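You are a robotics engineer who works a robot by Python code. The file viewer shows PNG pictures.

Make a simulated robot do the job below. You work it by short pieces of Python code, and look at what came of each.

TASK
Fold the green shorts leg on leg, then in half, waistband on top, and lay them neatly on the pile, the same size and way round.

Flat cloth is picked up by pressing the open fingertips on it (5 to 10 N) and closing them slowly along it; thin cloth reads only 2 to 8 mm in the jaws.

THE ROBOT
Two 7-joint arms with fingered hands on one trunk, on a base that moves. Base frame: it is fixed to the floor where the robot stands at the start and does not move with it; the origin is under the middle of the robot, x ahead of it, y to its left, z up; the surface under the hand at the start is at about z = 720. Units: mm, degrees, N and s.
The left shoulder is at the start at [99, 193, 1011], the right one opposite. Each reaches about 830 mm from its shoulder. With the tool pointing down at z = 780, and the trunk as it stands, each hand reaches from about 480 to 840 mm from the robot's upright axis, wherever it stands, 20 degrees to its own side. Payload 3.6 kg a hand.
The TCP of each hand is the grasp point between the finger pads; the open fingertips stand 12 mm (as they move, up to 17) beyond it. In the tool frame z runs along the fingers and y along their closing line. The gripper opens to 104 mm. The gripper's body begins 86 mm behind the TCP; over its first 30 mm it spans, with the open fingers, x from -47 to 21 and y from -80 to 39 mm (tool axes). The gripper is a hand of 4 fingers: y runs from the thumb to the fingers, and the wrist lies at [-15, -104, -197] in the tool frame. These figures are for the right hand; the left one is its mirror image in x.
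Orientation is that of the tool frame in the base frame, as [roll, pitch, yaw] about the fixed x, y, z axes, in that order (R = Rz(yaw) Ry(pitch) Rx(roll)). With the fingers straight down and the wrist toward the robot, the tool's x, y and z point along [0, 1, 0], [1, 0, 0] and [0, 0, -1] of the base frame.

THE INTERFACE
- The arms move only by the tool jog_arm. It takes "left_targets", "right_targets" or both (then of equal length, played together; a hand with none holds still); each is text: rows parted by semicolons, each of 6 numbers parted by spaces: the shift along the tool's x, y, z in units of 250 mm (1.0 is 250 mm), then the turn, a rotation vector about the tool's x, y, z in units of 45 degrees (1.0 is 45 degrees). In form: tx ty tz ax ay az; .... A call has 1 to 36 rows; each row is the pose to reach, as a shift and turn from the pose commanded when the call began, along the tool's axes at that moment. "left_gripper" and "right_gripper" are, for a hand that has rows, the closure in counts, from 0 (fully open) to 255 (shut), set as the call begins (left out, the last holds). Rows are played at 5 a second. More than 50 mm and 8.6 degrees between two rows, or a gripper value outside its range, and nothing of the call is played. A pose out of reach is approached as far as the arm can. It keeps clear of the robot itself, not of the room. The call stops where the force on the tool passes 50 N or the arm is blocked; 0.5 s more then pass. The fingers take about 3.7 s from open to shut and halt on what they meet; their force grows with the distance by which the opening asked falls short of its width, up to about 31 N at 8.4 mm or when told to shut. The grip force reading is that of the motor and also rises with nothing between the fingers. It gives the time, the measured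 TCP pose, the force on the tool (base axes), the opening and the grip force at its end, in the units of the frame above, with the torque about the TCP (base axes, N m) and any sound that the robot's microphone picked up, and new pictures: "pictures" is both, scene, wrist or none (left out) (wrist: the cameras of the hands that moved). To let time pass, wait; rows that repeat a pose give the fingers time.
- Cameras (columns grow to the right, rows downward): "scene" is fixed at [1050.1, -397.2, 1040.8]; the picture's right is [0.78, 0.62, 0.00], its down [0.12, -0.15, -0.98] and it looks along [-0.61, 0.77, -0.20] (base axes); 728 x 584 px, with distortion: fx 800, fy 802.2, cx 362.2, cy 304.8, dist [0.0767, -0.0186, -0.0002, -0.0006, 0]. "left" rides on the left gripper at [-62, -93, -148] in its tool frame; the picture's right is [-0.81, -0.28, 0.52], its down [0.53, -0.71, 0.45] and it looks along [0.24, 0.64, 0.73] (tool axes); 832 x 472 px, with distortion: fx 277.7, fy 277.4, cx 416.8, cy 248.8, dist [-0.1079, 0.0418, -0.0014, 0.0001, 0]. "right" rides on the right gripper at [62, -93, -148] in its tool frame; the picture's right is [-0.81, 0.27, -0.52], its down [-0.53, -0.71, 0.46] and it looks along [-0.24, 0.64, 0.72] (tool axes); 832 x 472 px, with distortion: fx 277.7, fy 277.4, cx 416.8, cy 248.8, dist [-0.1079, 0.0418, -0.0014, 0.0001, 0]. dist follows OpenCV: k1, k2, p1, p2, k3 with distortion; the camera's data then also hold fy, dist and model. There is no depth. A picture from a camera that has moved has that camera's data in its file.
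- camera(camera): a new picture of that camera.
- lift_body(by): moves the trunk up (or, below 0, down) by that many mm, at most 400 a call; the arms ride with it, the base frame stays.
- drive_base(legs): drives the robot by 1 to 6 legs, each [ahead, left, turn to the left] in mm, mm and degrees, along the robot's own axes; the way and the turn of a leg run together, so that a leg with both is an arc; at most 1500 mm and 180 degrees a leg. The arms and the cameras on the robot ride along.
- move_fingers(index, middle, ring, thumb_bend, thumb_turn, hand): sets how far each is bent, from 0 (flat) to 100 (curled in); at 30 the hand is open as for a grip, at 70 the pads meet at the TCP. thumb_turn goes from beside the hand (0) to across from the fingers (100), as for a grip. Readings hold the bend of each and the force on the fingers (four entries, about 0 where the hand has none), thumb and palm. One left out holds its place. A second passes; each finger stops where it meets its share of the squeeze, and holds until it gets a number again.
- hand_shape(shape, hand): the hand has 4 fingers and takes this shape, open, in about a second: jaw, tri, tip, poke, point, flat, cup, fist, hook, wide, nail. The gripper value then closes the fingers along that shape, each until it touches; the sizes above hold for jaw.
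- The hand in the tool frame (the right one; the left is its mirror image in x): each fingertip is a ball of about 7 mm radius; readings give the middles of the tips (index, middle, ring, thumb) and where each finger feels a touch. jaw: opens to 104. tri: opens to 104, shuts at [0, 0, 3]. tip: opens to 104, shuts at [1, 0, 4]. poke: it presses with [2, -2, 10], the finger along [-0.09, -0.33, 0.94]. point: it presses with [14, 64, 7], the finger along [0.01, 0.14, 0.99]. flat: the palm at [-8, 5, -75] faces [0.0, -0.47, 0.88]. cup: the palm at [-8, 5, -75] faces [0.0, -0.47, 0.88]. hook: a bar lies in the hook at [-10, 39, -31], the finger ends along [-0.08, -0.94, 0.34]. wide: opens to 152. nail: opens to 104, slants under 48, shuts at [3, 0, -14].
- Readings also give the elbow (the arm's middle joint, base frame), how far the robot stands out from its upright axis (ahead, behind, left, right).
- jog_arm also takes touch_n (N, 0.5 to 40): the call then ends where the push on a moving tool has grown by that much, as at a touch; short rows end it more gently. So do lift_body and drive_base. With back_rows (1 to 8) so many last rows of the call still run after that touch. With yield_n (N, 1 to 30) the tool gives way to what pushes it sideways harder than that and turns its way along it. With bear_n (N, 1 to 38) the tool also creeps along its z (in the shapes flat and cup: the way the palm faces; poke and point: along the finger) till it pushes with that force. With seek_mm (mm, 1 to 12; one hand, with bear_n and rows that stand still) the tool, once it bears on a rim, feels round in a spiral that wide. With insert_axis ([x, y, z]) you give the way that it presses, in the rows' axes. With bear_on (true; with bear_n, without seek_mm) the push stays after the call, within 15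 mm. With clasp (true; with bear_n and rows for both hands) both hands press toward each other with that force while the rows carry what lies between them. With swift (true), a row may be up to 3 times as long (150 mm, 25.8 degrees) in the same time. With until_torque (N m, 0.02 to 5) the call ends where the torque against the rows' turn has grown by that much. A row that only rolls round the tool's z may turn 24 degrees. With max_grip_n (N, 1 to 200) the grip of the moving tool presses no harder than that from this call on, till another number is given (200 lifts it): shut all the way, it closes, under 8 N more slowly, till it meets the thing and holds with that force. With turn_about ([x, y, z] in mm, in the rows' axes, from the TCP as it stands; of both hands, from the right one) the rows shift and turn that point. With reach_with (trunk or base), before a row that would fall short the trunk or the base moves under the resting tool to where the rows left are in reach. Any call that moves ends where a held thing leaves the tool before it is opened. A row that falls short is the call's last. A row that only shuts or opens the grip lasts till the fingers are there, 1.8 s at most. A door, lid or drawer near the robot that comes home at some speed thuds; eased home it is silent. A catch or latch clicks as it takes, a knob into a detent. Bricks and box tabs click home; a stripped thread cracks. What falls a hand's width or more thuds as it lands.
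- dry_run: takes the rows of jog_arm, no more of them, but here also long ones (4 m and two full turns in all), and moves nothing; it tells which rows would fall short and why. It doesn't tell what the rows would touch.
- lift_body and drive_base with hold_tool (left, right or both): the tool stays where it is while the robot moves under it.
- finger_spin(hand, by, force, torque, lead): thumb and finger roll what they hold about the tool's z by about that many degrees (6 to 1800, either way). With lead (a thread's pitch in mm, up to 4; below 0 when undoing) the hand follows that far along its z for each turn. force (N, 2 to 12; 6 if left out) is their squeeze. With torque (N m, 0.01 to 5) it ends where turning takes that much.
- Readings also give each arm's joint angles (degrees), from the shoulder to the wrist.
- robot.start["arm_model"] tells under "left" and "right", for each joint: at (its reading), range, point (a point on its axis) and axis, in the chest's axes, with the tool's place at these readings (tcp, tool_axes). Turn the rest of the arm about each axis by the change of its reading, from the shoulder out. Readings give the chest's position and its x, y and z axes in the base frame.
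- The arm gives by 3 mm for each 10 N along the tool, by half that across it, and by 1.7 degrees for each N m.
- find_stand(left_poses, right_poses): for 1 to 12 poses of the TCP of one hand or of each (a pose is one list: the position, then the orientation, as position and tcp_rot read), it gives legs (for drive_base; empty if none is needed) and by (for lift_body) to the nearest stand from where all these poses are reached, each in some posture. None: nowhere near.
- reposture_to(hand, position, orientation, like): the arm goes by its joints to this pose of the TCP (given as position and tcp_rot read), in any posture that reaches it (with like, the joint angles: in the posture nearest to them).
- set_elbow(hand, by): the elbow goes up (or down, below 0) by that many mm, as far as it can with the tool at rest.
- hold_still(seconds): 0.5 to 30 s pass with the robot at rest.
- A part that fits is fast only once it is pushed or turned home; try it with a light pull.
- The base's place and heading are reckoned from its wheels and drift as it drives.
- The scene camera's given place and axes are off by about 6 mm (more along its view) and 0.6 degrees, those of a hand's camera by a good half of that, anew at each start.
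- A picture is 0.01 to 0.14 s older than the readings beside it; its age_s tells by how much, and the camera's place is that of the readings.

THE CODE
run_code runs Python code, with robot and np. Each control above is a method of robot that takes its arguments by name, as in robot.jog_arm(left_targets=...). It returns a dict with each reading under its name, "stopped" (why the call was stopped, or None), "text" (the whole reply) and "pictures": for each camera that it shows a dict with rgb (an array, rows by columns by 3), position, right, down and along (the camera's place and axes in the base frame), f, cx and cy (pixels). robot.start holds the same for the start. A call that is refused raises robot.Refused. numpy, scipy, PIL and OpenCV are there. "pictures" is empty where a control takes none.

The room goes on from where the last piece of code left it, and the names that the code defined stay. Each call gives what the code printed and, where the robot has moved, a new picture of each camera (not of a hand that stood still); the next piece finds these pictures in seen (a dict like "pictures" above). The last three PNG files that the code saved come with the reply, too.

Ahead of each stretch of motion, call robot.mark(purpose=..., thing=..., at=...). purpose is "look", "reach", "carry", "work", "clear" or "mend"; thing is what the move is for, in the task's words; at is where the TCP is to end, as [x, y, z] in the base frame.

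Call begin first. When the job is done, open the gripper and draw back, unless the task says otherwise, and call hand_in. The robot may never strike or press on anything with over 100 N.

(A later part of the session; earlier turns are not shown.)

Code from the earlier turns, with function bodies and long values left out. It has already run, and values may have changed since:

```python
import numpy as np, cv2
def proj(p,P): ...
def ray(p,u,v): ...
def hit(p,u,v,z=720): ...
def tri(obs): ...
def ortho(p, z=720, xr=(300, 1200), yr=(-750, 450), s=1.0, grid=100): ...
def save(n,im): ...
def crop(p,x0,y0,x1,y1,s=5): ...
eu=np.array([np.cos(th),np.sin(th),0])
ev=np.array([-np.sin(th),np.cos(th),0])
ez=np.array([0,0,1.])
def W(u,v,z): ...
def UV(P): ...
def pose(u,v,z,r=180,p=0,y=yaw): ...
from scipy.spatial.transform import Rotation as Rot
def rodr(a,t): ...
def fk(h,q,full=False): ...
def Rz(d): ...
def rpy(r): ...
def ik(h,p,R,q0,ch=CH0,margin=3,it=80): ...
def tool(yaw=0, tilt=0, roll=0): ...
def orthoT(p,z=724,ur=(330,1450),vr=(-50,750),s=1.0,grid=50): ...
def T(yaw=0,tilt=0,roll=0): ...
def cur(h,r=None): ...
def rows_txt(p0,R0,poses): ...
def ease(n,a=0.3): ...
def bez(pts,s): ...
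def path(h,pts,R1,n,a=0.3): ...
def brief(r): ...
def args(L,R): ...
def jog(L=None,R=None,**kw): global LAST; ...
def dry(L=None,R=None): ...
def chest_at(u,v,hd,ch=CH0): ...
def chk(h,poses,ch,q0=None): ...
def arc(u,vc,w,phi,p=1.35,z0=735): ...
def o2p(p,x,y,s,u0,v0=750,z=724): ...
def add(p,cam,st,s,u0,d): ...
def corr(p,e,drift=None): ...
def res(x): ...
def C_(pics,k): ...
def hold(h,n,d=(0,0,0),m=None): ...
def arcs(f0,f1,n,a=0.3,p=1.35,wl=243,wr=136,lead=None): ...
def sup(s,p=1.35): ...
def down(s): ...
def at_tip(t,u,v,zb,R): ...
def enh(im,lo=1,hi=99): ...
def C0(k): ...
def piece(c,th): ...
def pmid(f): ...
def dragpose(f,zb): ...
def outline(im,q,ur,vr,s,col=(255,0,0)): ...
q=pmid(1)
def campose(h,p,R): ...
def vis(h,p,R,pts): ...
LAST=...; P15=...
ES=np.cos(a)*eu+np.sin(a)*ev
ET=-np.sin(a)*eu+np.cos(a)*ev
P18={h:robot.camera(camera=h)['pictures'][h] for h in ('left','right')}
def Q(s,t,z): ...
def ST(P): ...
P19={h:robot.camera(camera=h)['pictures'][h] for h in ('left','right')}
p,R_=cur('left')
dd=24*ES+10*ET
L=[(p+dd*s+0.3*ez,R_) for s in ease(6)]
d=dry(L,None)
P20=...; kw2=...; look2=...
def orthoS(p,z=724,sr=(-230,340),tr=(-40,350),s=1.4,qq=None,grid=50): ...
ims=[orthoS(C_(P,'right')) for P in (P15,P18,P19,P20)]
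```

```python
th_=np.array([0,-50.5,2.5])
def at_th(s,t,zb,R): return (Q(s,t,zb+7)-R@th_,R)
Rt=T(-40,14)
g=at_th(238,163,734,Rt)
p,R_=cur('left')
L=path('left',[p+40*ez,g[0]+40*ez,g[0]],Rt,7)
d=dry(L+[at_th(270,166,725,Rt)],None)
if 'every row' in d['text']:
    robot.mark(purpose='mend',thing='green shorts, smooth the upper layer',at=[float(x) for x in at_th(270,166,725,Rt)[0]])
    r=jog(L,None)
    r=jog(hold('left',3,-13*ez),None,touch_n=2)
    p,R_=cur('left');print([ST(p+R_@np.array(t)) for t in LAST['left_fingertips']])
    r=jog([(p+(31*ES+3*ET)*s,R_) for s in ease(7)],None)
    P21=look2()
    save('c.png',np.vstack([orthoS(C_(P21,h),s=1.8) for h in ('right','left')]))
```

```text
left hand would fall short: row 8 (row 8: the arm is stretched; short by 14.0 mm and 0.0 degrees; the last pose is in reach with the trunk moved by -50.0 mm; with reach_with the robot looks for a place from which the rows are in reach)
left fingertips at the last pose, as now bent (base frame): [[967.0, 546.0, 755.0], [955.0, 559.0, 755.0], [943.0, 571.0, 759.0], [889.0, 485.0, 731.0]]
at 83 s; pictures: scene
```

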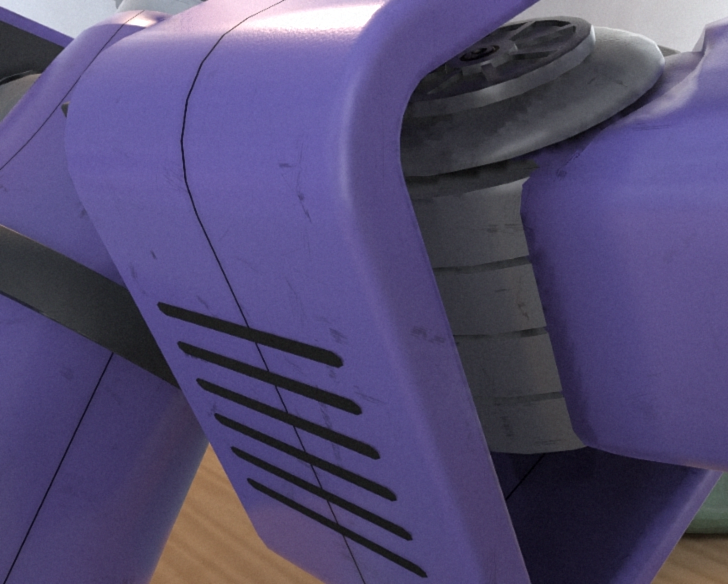

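```python
Rt=T(-40,25)
g=at_th(238,163,734,Rt)
p,R_=cur('left')
L=path('left',[p+40*ez,g[0]+35*ez,g[0]],Rt,8)
d=dry(L+[at_th(271,166,725,Rt)],None)
if 'every row' in d['text']:
    robot.mark(purpose='mend',thing='green shorts, smooth the upper layer',at=[float(x) for x in at_th(270,166,725,Rt)[0]])
    r=jog(L,None)
    r=jog(hold('left',3,-13*ez),None,touch_n=2)
    p,R_=cur('left');print([ST(p+R_@np.array(t)) for t in LAST['left_fingertips']])
    r=jog([(p+(31*ES+3*ET)*s,R_) for s in ease(7)],None)
    P21=look2()
    save('c.png',np.vstack([orthoS(C_(P21,h),s=1.8) for h in ('right','left')]))
```

```text
every row is in reach
left fingertips at the last pose, as now bent (base frame): [[963.0, 543.0, 774.0], [951.0, 556.0, 774.0], [939.0, 567.0, 777.0], [889.0, 486.0, 731.0]]
t 84.9 stopped None {"left joints allow a turn about the tool's z of": [0.0, -90.0]}
left uvz [818.5 617.9 764. ] rot [154.6, -0.5, 131.6] F [0.2, -0.9, 0.2] gap 88.5 grip 0.0 ff [0.1, 0.0, 0.0, 0.1, 0.0, 0.1]
   q [100.2, 9.5, -56.1, 54.3, 59.3, -33.2, -9.0] elbow [546. 240. 889.] tips [[-6.0, 50.3, 4.0], [10.8, 51.4, 3.3], [27.7, 51.3, 0.2], [0.6, -51.6, 3.1]]
right uvz [998.9 301.5 959.7] rot [-179.3, 0.0, -160.0] F [0.1, 0.0, 0.2] gap 99.2 grip 0.1 ff [0.0, 0.0, 0.0, 0.0, 0.0, 0.1]
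   q [152.2, 78.5, -86.5, 127.4, -82.6, 75.3, -156.5] elbow [1258.   33. 1055.] tips [[6.1, 58.9, 3.6], [-11.2, 59.2, 4.7], [-27.6, 60.1, 0.1], [0.0, -59.6, 1.9]]
base uv [ 765.5 -144.9] 81.3 chest [ 764.3  -61.7 1027.4] out [830.0, 290.0, 300.0, 560.0]
t 86.1 stopped stopped in row 3 (left hand): the force on the tool changed by as much as was asked; the commanded pose now lies on the row's line, as far along as the tool got {"left joints allow a turn about the tool's z of": [0.0, 0.0], 'stopped in row 3 (left hand)': "the force on the tool changed by as much as was asked; the commanded pose now lies on the row's line, as far along as the tool got"}
left uvz [818.5 617.7 758.3] rot [154.7, -0.5, 131.5] F [0.3, -0.5, 1.7] gap 88.5 grip 0.0 ff [0.0, 0.0, 0.1, 0.0, 0.0, 0.0]
   q [99.8, 9.2, -56.0, 53.6, 59.6, -32.8, -9.9] elbow [547. 240. 887.] tips [[-6.0, 50.3, 4.0], [10.8, 51.4, 3.3], [27.7, 51.3, 0.2], [-0.1, -50.9, 3.5]]
right uvz [998.8 301.3 959.7] rot [-179.3, 0.0, -160.0] F [0.2, -0.2, 0.2] gap 99.2 grip 0.1 ff [0.0, 0.0, 0.0, 0.1, 0.0, 0.0]
   q [152.1, 78.5, -86.5, 127.4, -82.6, 75.3, -156.5] elbow [1258.   33. 1055.] tips [[6.1, 58.9, 3.6], [-11.2, 59.2, 4.7], [-27.6, 60.1, 0.1], [0.0, -59.6, 1.9]]
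base uv [ 765.6 -144.9] 81.3 chest [ 764.3  -61.8 1027.4] out [830.0, 290.0, 300.0, 560.0]
[array([330.7, 157.9, 776.1]), array([331.4, 174.7, 777.4]), array([330.1, 191.5, 780.3]), array([239. , 164.3, 733.4])]
t 87.7 stopped None {"left joints allow a turn about the tool's z of": [0.0, 0.0]}
left uvz [836.3 642.9 758.6] rot [155.0, -0.5, 131.6] F [-0.7, -2.1, 2.6] gap 87.5 grip 0.0 ff [0.1, 0.0, 0.0, 0.1, 0.0, 0.0]
   q [104.8, -0.1, -53.4, 34.5, 70.0, -30.3, -25.6] elbow [598. 250. 913.] tips [[-6.0, 50.3, 4.0], [10.8, 51.4, 3.3], [27.7, 51.3, 0.2], [-0.8, -51.2, 3.6]]
right uvz [998.7 301.2 959.8] rot [-179.3, 0.0, -160.0] F [0.1, -0.3, 0.1] gap 99.2 grip 0.0 ff [0.1, 0.0, 0.0, 0.0, 0.1, 0.0]
   q [152.2, 78.5, -86.5, 127.4, -82.6, 75.3, -156.5] elbow [1258.   33. 1055.] tips [[6.1, 58.9, 3.6], [-11.2, 59.2, 4.7], [-27.6, 60.1, 0.1], [0.0, -59.6, 1.9]]
base uv [ 765.5 -144.9] 81.3 chest [ 764.3  -62.  1027.4] out [850.0, 290.0, 260.0, 560.0]
at 88 s; pictures: scene, left, a.png, b.png, c.png
```

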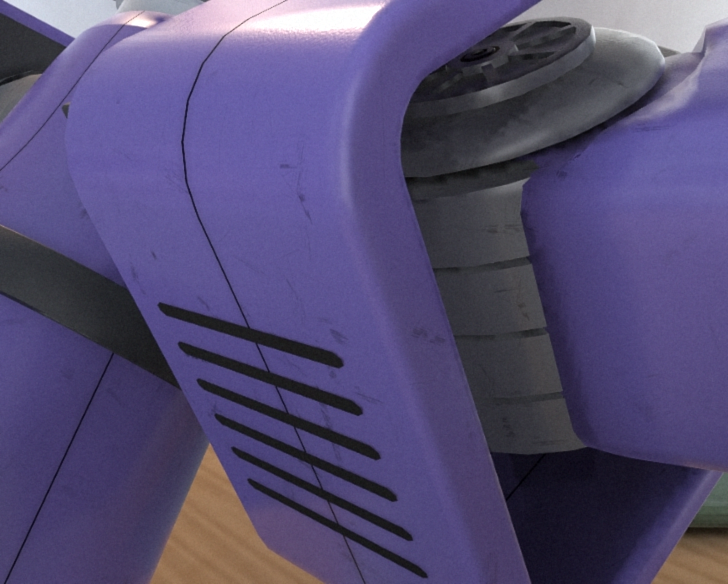

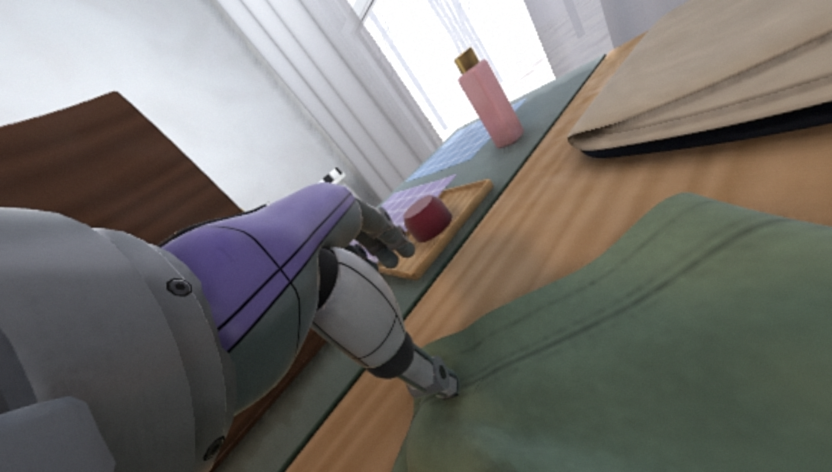

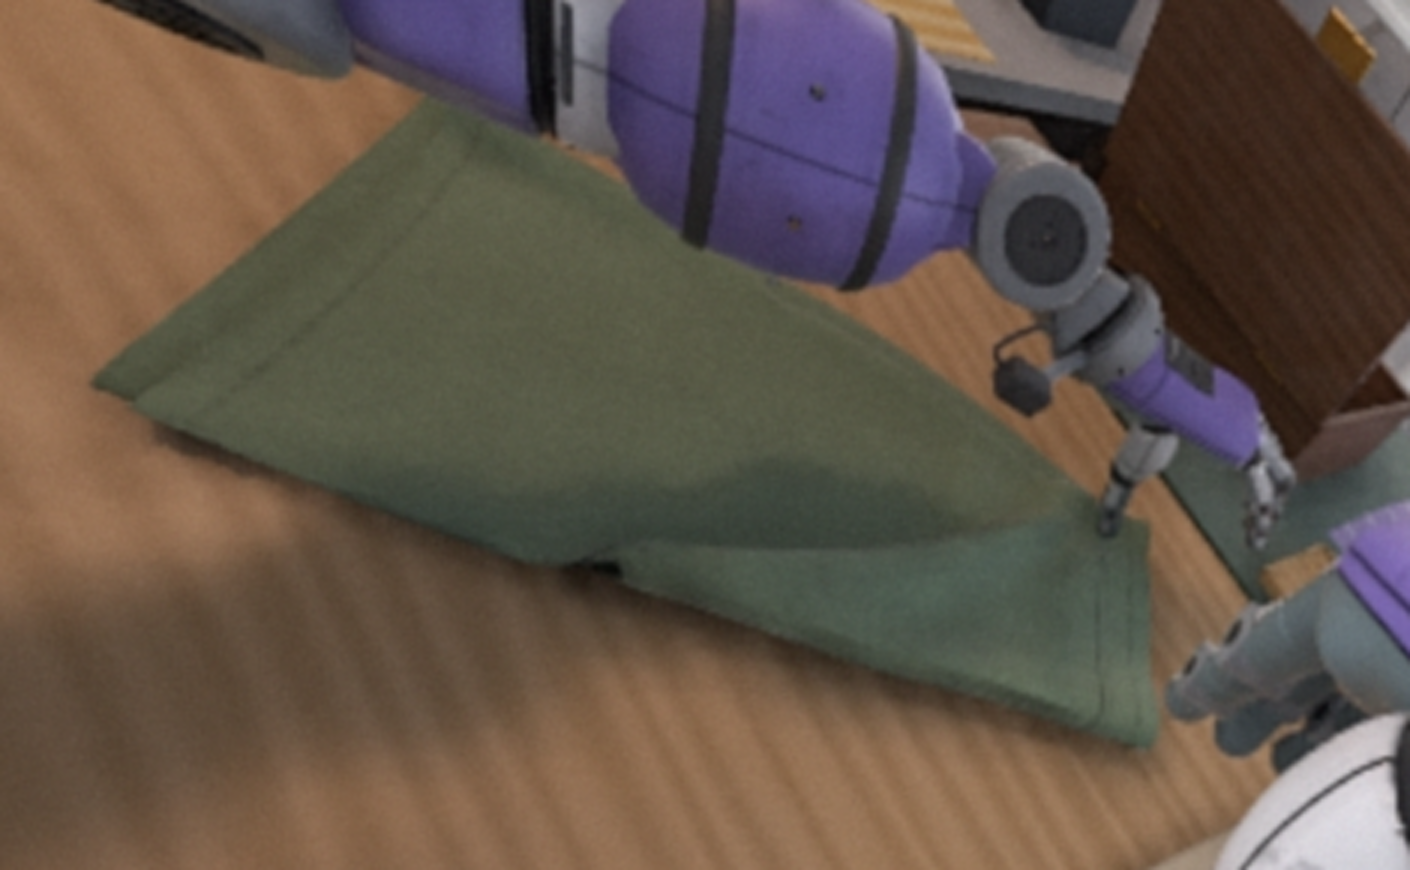

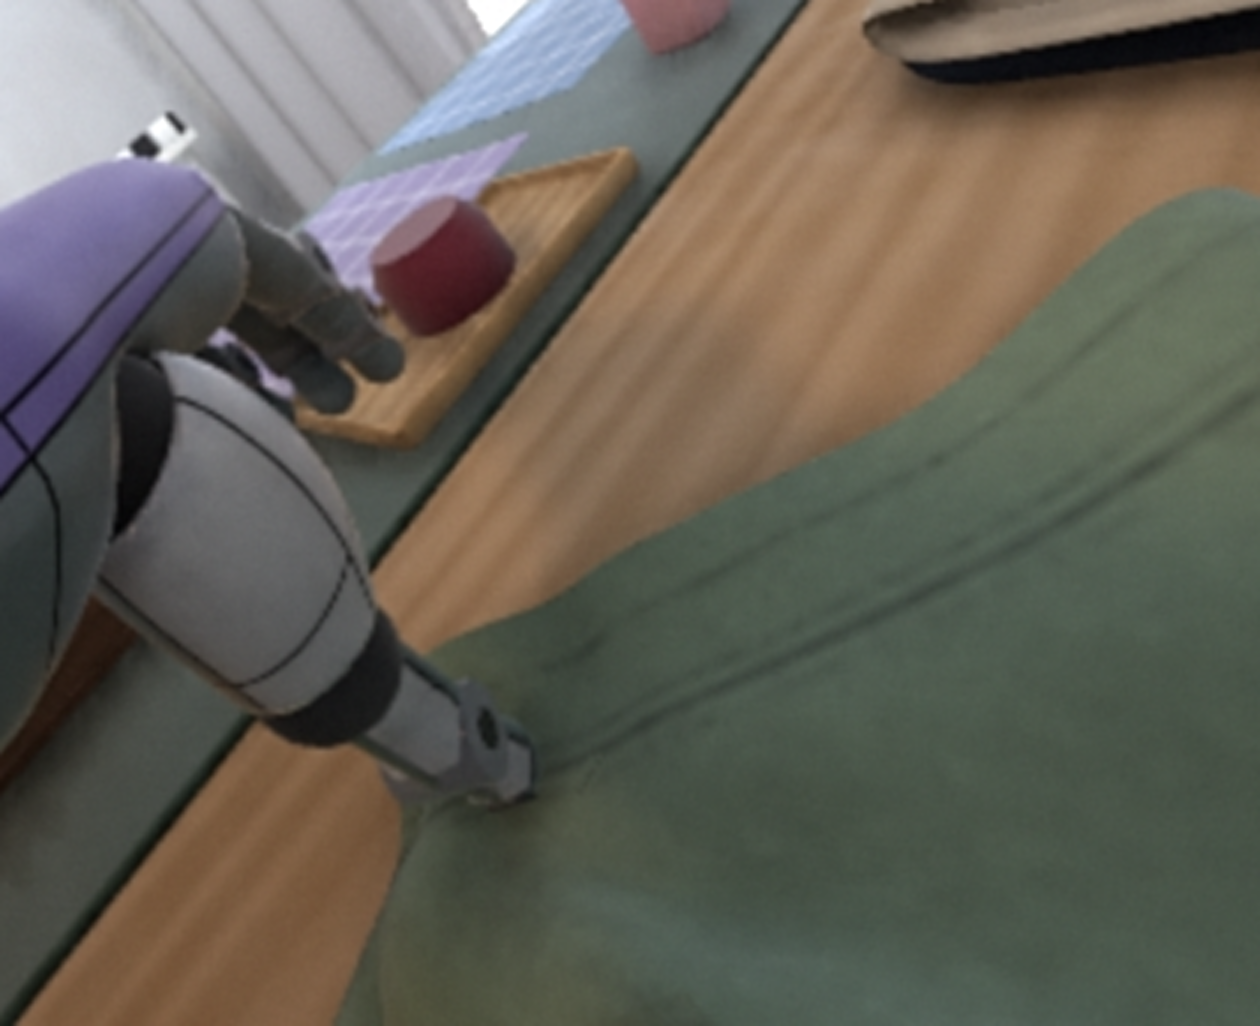

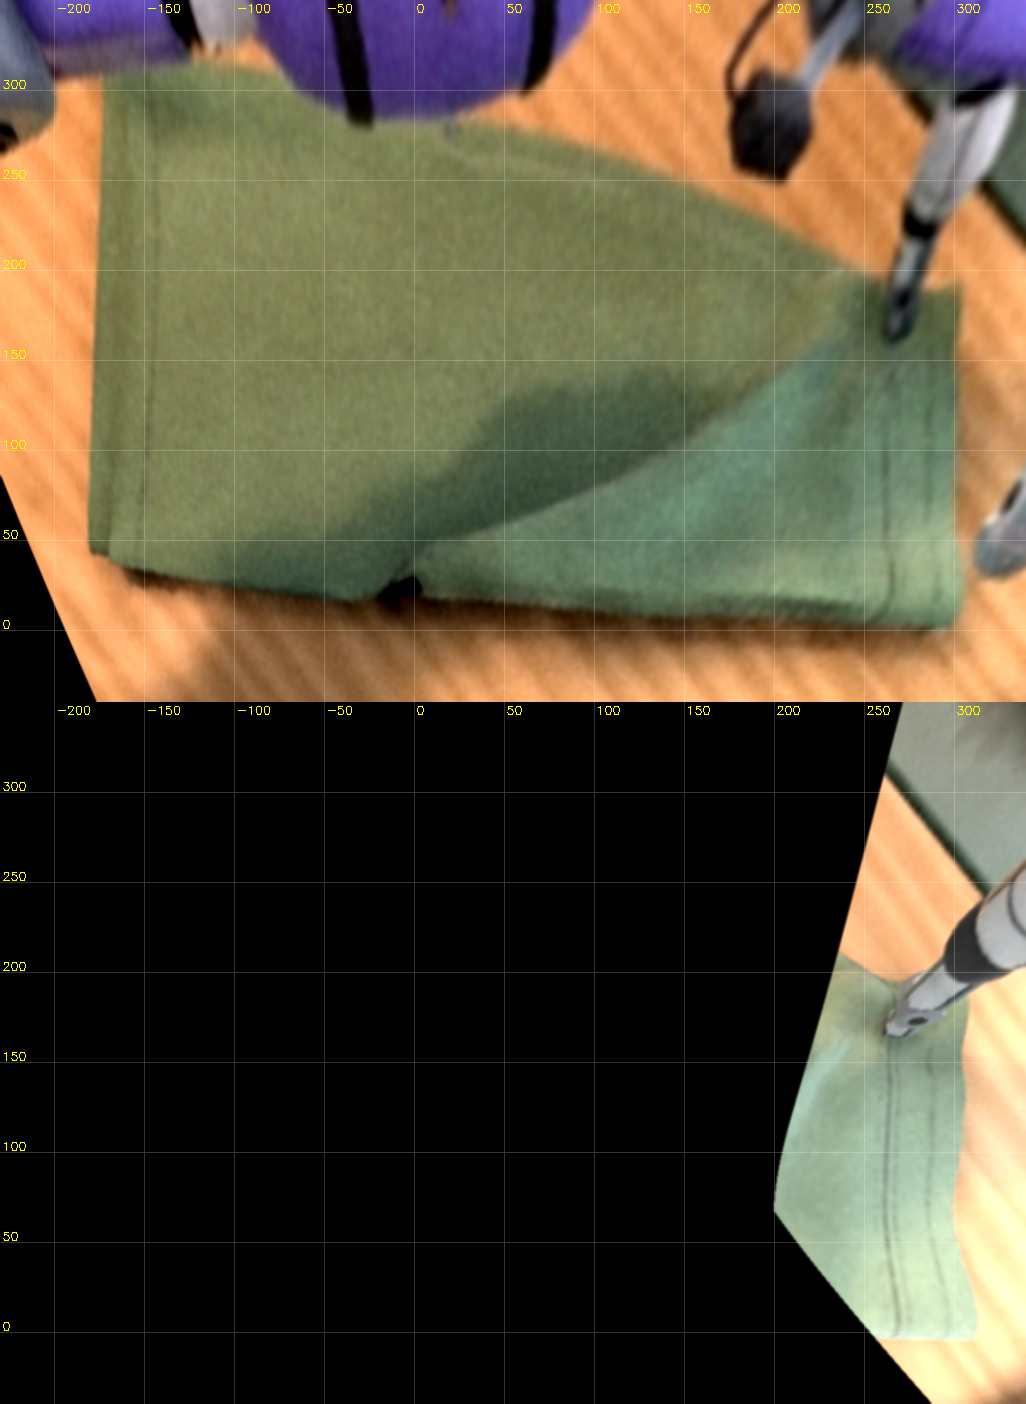

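```python
Rg=T(-40,-2.5)
p,R_=cur('left')
g=Q(258,132,768)
L=path('left',[p+30*ez,g+25*ez,g],Rg,8)
d=dry(L+[(Q(260,132,730),Rg)],None)
if 'every row' in d['text']:
    robot.mark(purpose='reach',thing='green shorts, waistband',at=[float(x) for x in Q(260,132,735)])
    r=jog(L,None,left_gripper=20)
    print(r['left_torque'])
    P22=look2()
    save('c.png',np.vstack([orthoS(C_(P22,h),s=1.8) for h in ('right','left')]))
```

```text
every row is in reach
left fingertips at the last pose, as now bent (base frame): [[946.0, 481.0, 723.0], [935.0, 494.0, 723.0], [924.0, 507.0, 727.0], [867.0, 419.0, 727.0]]
t 90.0 stopped None {"left joints allow a turn about the tool's z of": [10.0, -60.0]}
left uvz [826.6 577.5 767.2] rot [-177.8, 0.2, 131.6] F [-0.1, -0.3, 0.0] gap 95.2 grip 0.1 ff [0.1, 0.0, 0.1, 0.0, 0.0, 0.0]
   q [114.5, -2.1, -64.3, 35.9, 65.4, -59.7, -6.5] elbow [611. 261. 960.] tips [[-6.0, 54.1, 4.1], [10.3, 54.1, 3.3], [28.2, 55.4, -0.7], [0.2, -55.8, 3.0]]
right uvz [998.8 301.5 959.9] rot [-179.3, 0.0, -160.0] F [0.1, -0.3, 0.2] gap 99.2 grip 0.0 ff [0.0, 0.0, 0.0, 0.0, 0.0, 0.0]
   q [152.1, 78.5, -86.6, 127.4, -82.7, 75.3, -156.5] elbow [1258.   33. 1056.] tips [[6.1, 58.9, 3.6], [-11.2, 59.2, 4.7], [-27.6, 60.1, 0.1], [0.0, -59.6, 1.9]]
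base uv [ 765.5 -144.9] 81.3 chest [ 764.2  -61.8 1028. ] out [800.0, 290.0, 260.0, 560.0]
[0.05, -0.01, 0.03]
at 90 s; pictures: scene, left, a.png, b.png, c.png
```

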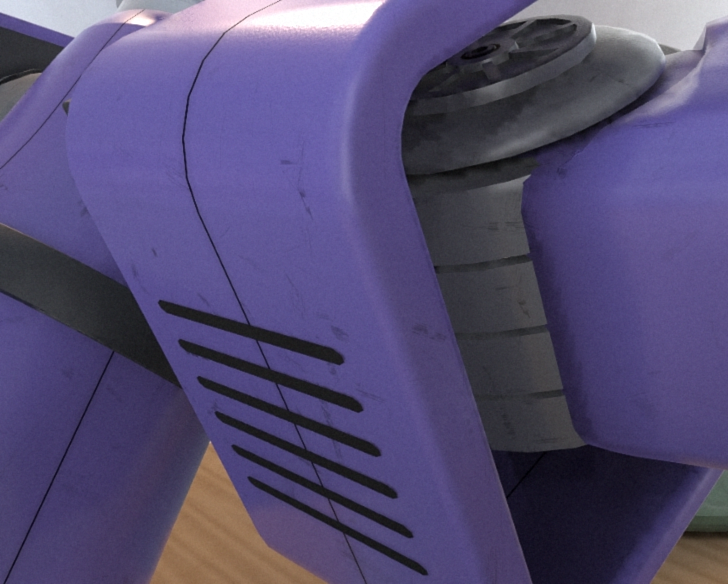

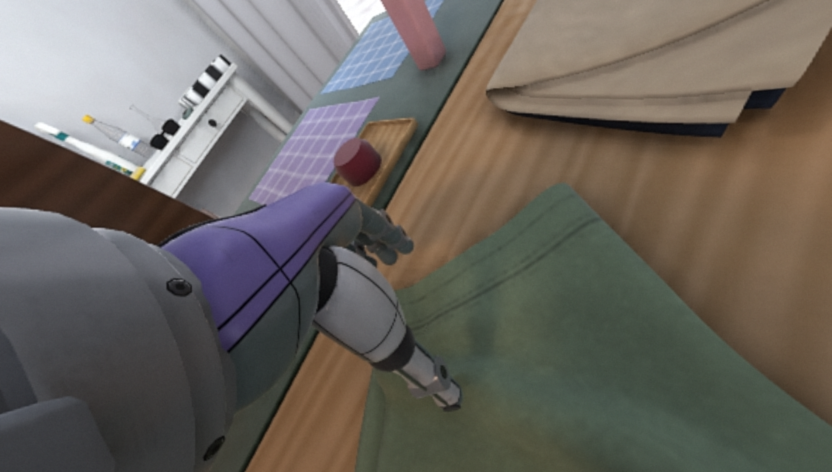

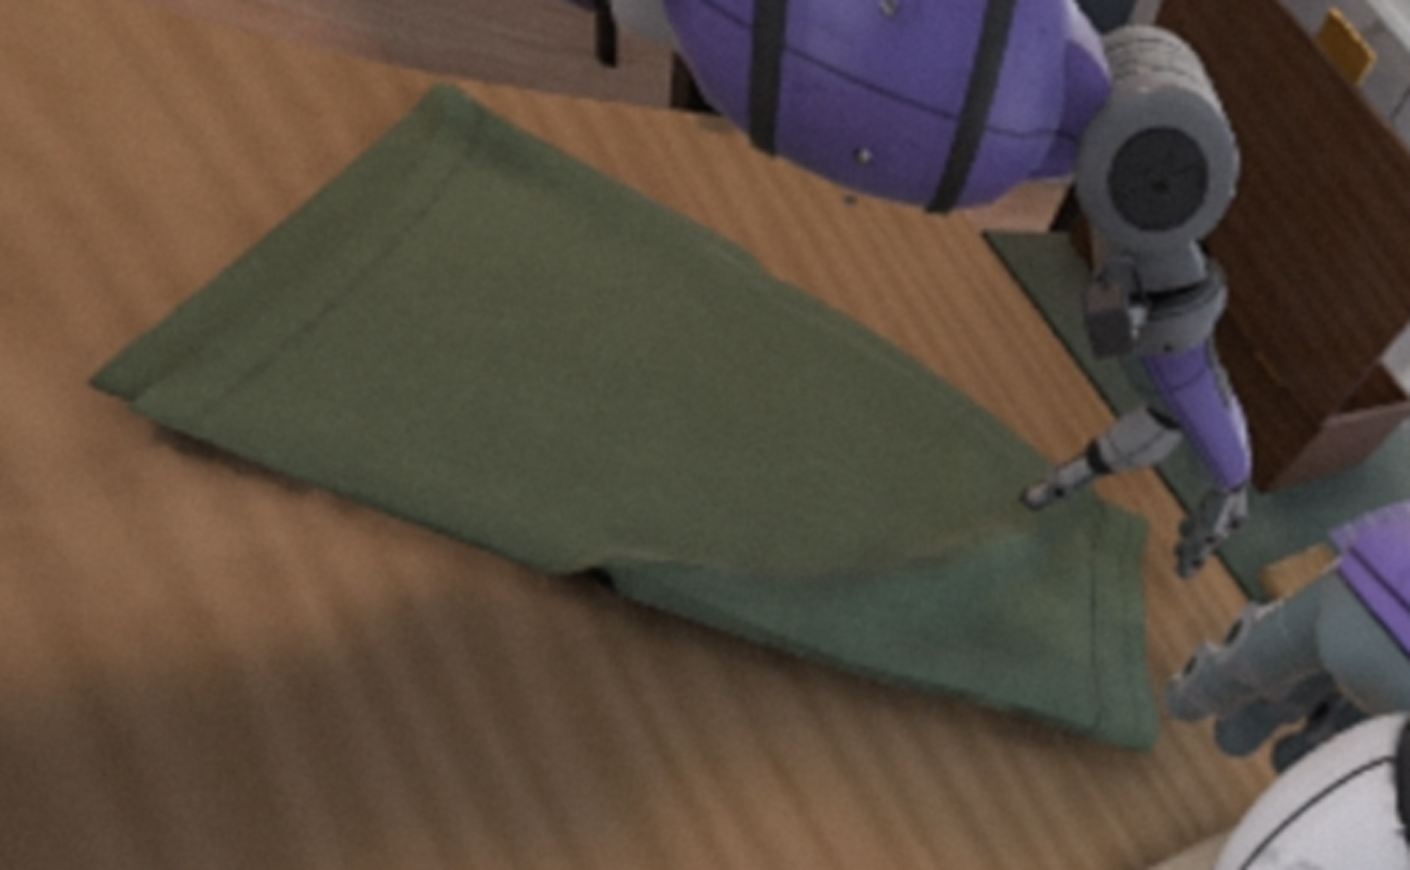

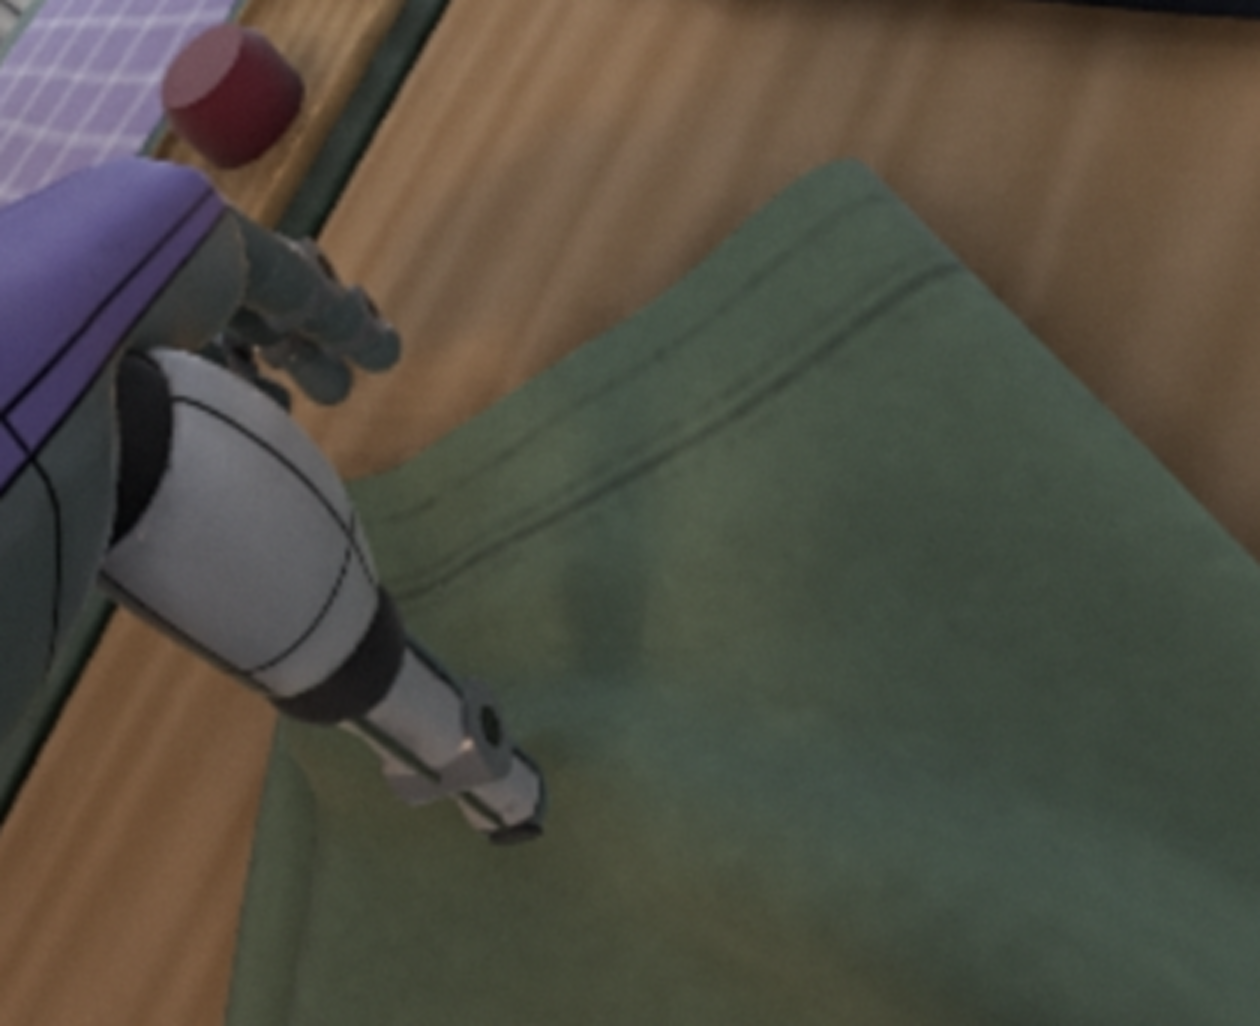

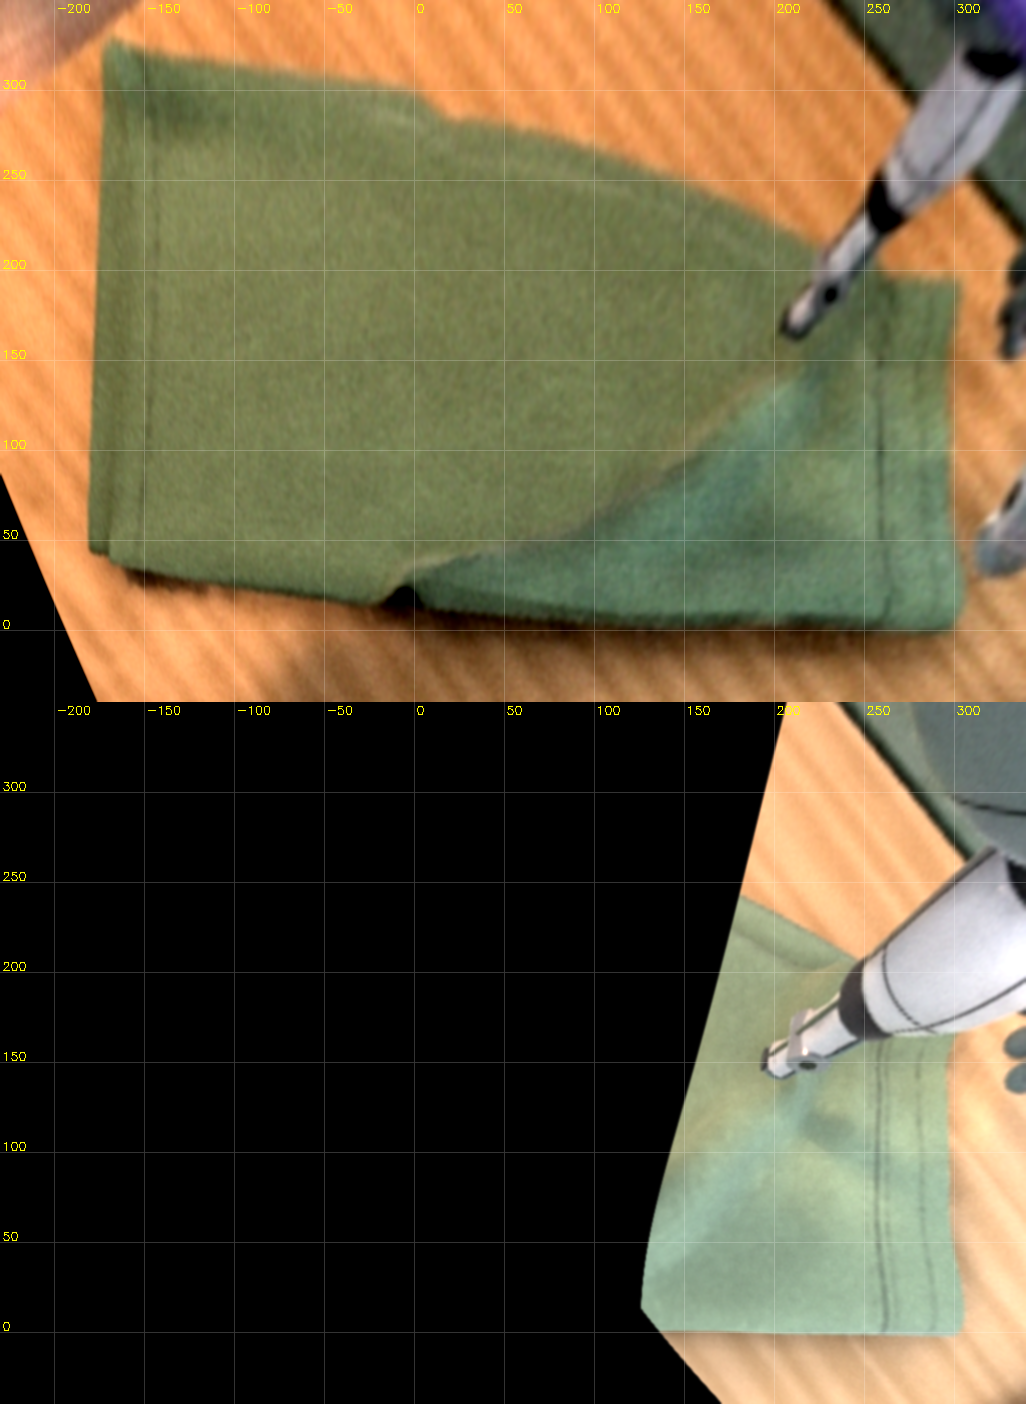

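```python
tq0=np.array(LAST['left_torque']);F0=np.array(LAST['left_contact_force'])
def share(h,r,F0,tq0,es):
    F=np.array(r[h+'_contact_force'])-F0;tq=np.array(r[h+'_torque'])-tq0
    p,R_=cur(h,r);tp=np.array(r[h+'_fingertips']);f=R_@tp[:2].mean(0);t=R_@tp[3]
    ax=np.cross(es,ez)   # torque about this axis is + for an upward force on the +es side
    Fs=F@es;M=tq@ax*1000-Fs*10
    Nf=(M-F[2]*(t@es))/((f-t)@es)
    print(h,'Fs %.1f Fz %.1f  fingers %.1f thumb %.1f'%(Fs,F[2],Nf,F[2]-Nf),'tipz',[(p+R_@x)[2].round(1) for x in tp])
p,R_=cur('left')
r=jog([(p-ez*k,R_) for k in (10,20,26,31,36,40)],None,touch_n=3)
r=jog(hold('left',4),None,bear_n=9)
share('left',r,F0,tq0,ES);p,R_=cur('left');print([ST(p+R_@np.array(t)) for t in LAST['left_fingertips']])
```

```text
t 92.2 stopped stopped in row 6 (left hand): the force on the tool changed by as much as was asked; the commanded pose now lies on the row's line, as far along as the tool got {'left_touch': [None, [9.1, 57.1, 11.9], None, None], "left joints allow a turn about the tool's z of": [0.0, -60.0], 'stopped in row 6 (left hand)': "the force on the tool changed by as much as was asked; the commanded pose now lies on the row's line, as far along as the tool got"}
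left uvz [827.3 577.8 734.2] rot [-178.0, 0.2, 131.6] F [-0.4, -0.2, 0.6] gap 93.2 grip 0.1 ff [0.1, 0.6, 0.0, 0.0, 0.0, 0.0]
   q [114.6, -2.5, -74.8, 32.3, 74.7, -53.0, -7.7] elbow [616. 260. 957.] tips [[-6.0, 54.1, 4.1], [10.3, 54.1, 3.3], [28.2, 55.4, -0.7], [0.2, -55.8, 3.0]]
right uvz [998.8 301.4 959.6] rot [-179.3, 0.0, -160.0] F [0.0, -0.3, 0.1] gap 99.2 grip 0.1 ff [0.0, 0.1, 0.1, 0.1, 0.1, 0.0]
   q [152.0, 78.6, -86.6, 127.5, -82.7, 75.2, -156.5] elbow [1258.   33. 1056.] tips [[6.1, 58.9, 3.6], [-11.2, 59.2, 4.7], [-27.6, 60.1, 0.1], [0.0, -59.6, 1.9]]
base uv [ 765.6 -144.9] 81.3 chest [ 764.3  -62.  1028.3] out [800.0, 290.0, 260.0, 560.0]
t 93.2 stopped None {'left_mean force': [-1.21, -1.08, 6.2], 'left_touch': [None, [9.4, 56.1, 11.6], None, None], 'right_mean force': [0.0, -0.28, 0.05], "left joints allow a turn about the tool's z of": [0.0, -60.0]}
left uvz [828.  579.  733.3] rot [-178.8, 0.1, 131.6] F [-1.8, -2.0, 9.4] gap 92.6 grip 0.1 ff [0.0, 8.7, 0.0, 0.1, 0.1, 0.0]
   q [114.2, -2.4, -74.6, 32.5, 74.3, -52.0, -7.7] elbow [615. 260. 955.] tips [[-6.0, 54.1, 4.1], [11.2, 54.5, 4.7], [28.2, 55.4, -0.7], [0.0, -57.1, 1.7]]
right uvz [998.7 300.6 960. ] rot [-179.3, 0.0, -160.0] F [-0.1, -0.3, 0.1] gap 99.2 grip 0.0 ff [0.0, 0.0, 0.0, 0.0, 0.0, 0.0]
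   q [152.0, 78.6, -86.6, 127.5, -82.7, 75.2, -156.5] elbow [1258.   33. 1056.] tips [[6.1, 58.9, 3.6], [-11.2, 59.2, 4.7], [-27.6, 60.1, 0.1], [0.0, -59.6, 1.9]]
base uv [ 765.5 -144.9] 81.3 chest [ 764.1  -63.  1028.5] out [800.0, 290.0, 260.0, 560.0]
left Fs -2.4 Fz 9.4  fingers 8.6 thumb 0.8 tipz [np.float64(728.1), np.float64(727.4), np.float64(732.8), np.float64(732.8)]
[array([314. , 126. , 728.1]), array([314.3, 143.2, 727.4]), array([315.4, 160.2, 732.8]), array([202.8, 132. , 732.8])]
at 93 s; pictures: scene, left
```

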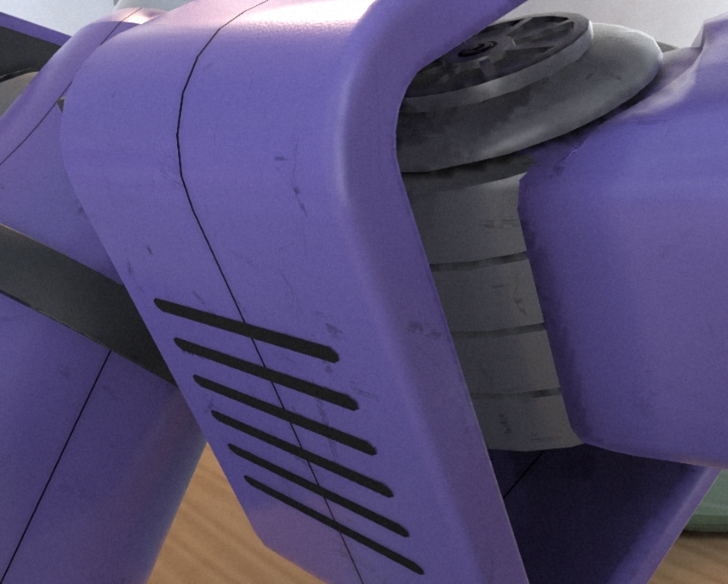

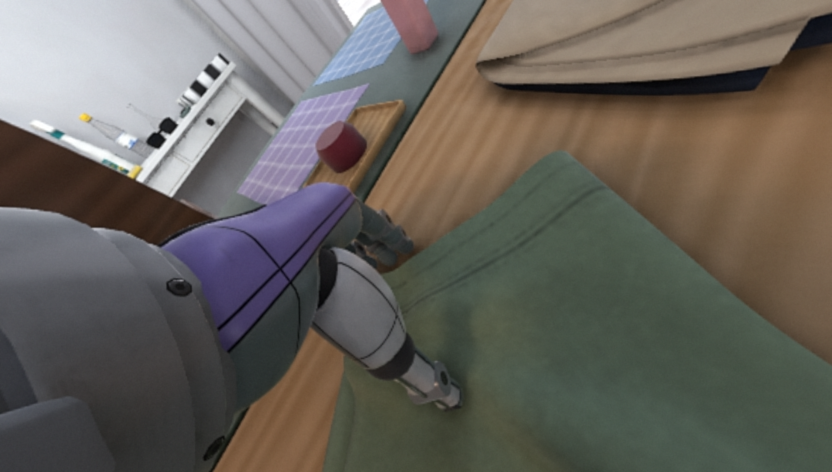

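```python
def tilted(R,deg,axis=None):
    ax=R[:,0] if axis is None else axis   # tool x; positive deg = fingers swing toward tool +y
    return Rot.from_rotvec(-np.radians(deg)*ax).as_matrix()@R
print(np.round(tilted(T(0,0),10)-T(0,10),3).any())
p,R_=cur('left')
tl=[1.2,1.3,1.1,0.8,0.5,0.1,-0.3,-0.8,-1.3,-1.3]
sh=[1,3.5,6.5,9.5,12.5,15.5,18.5,21.5,24,24]
robot.mark(purpose='work',thing='green shorts, pinch both layers of the waistband',at=[float(x) for x in p-47*ES])
r=jog([(p-ES*a-ez*0.8,tilted(R_,b)) for a,b in zip(sh,tl)],None,bear_n=9,left_gripper=143)
share('left',r,F0,tq0,ES);p,R_=cur('left');print([ST(p+R_@np.array(t)) for t in LAST['left_fingertips']])
P23={h:robot.camera(camera=h)['pictures'][h] for h in ('left','right')}
save('a.png',crop(P23['right'],300,110,480,290,6));save('b.png',crop(P23['left'],280,130,640,420,4))
```

```text
False
t 95.6 stopped None {"left joints allow a turn about the tool's z of": [20.0, -70.0]}
left uvz [814.2 560.3 733.2] rot [-177.2, 0.2, 131.9] F [2.2, 2.4, 9.0] gap 18.5 grip 1.2 ff [0.1, 0.0, 0.0, 0.0, 0.0, 0.0]
   q [113.2, 4.7, -76.3, 46.4, 71.2, -55.1, 0.8] elbow [576. 261. 948.] tips [[-6.3, 10.7, 2.4], [10.7, 12.9, 3.2], [28.8, 8.0, 0.5], [-1.2, -14.5, 1.4]]
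right uvz [998.9 301.1 959.8] rot [-179.3, 0.0, -160.0] F [-0.1, -0.4, 0.3] gap 99.2 grip 0.1 ff [0.0, 0.1, 0.0, 0.0, 0.0, 0.0]
   q [152.0, 78.6, -86.6, 127.4, -82.7, 75.2, -156.5] elbow [1258.   33. 1056.] tips [[6.1, 58.9, 3.6], [-11.2, 59.2, 4.7], [-27.6, 60.1, 0.1], [0.0, -59.6, 1.9]]
base uv [ 765.6 -144.9] 81.3 chest [ 764.4  -62.4 1028.4] out [760.0, 290.0, 260.0, 560.0]
left Fs 3.5 Fz 9.0  fingers 4.1 thumb 4.9 tipz [np.float64(730.3), np.float64(729.3), np.float64(732.2), np.float64(732.5)]
[array([247.4, 124.3, 730.3]), array([249.5, 141.3, 729.3]), array([244.6, 159.4, 732.2]), array([222.3, 129.3, 732.5])]
at 96 s; pictures: scene, left, a.png, b.png
```

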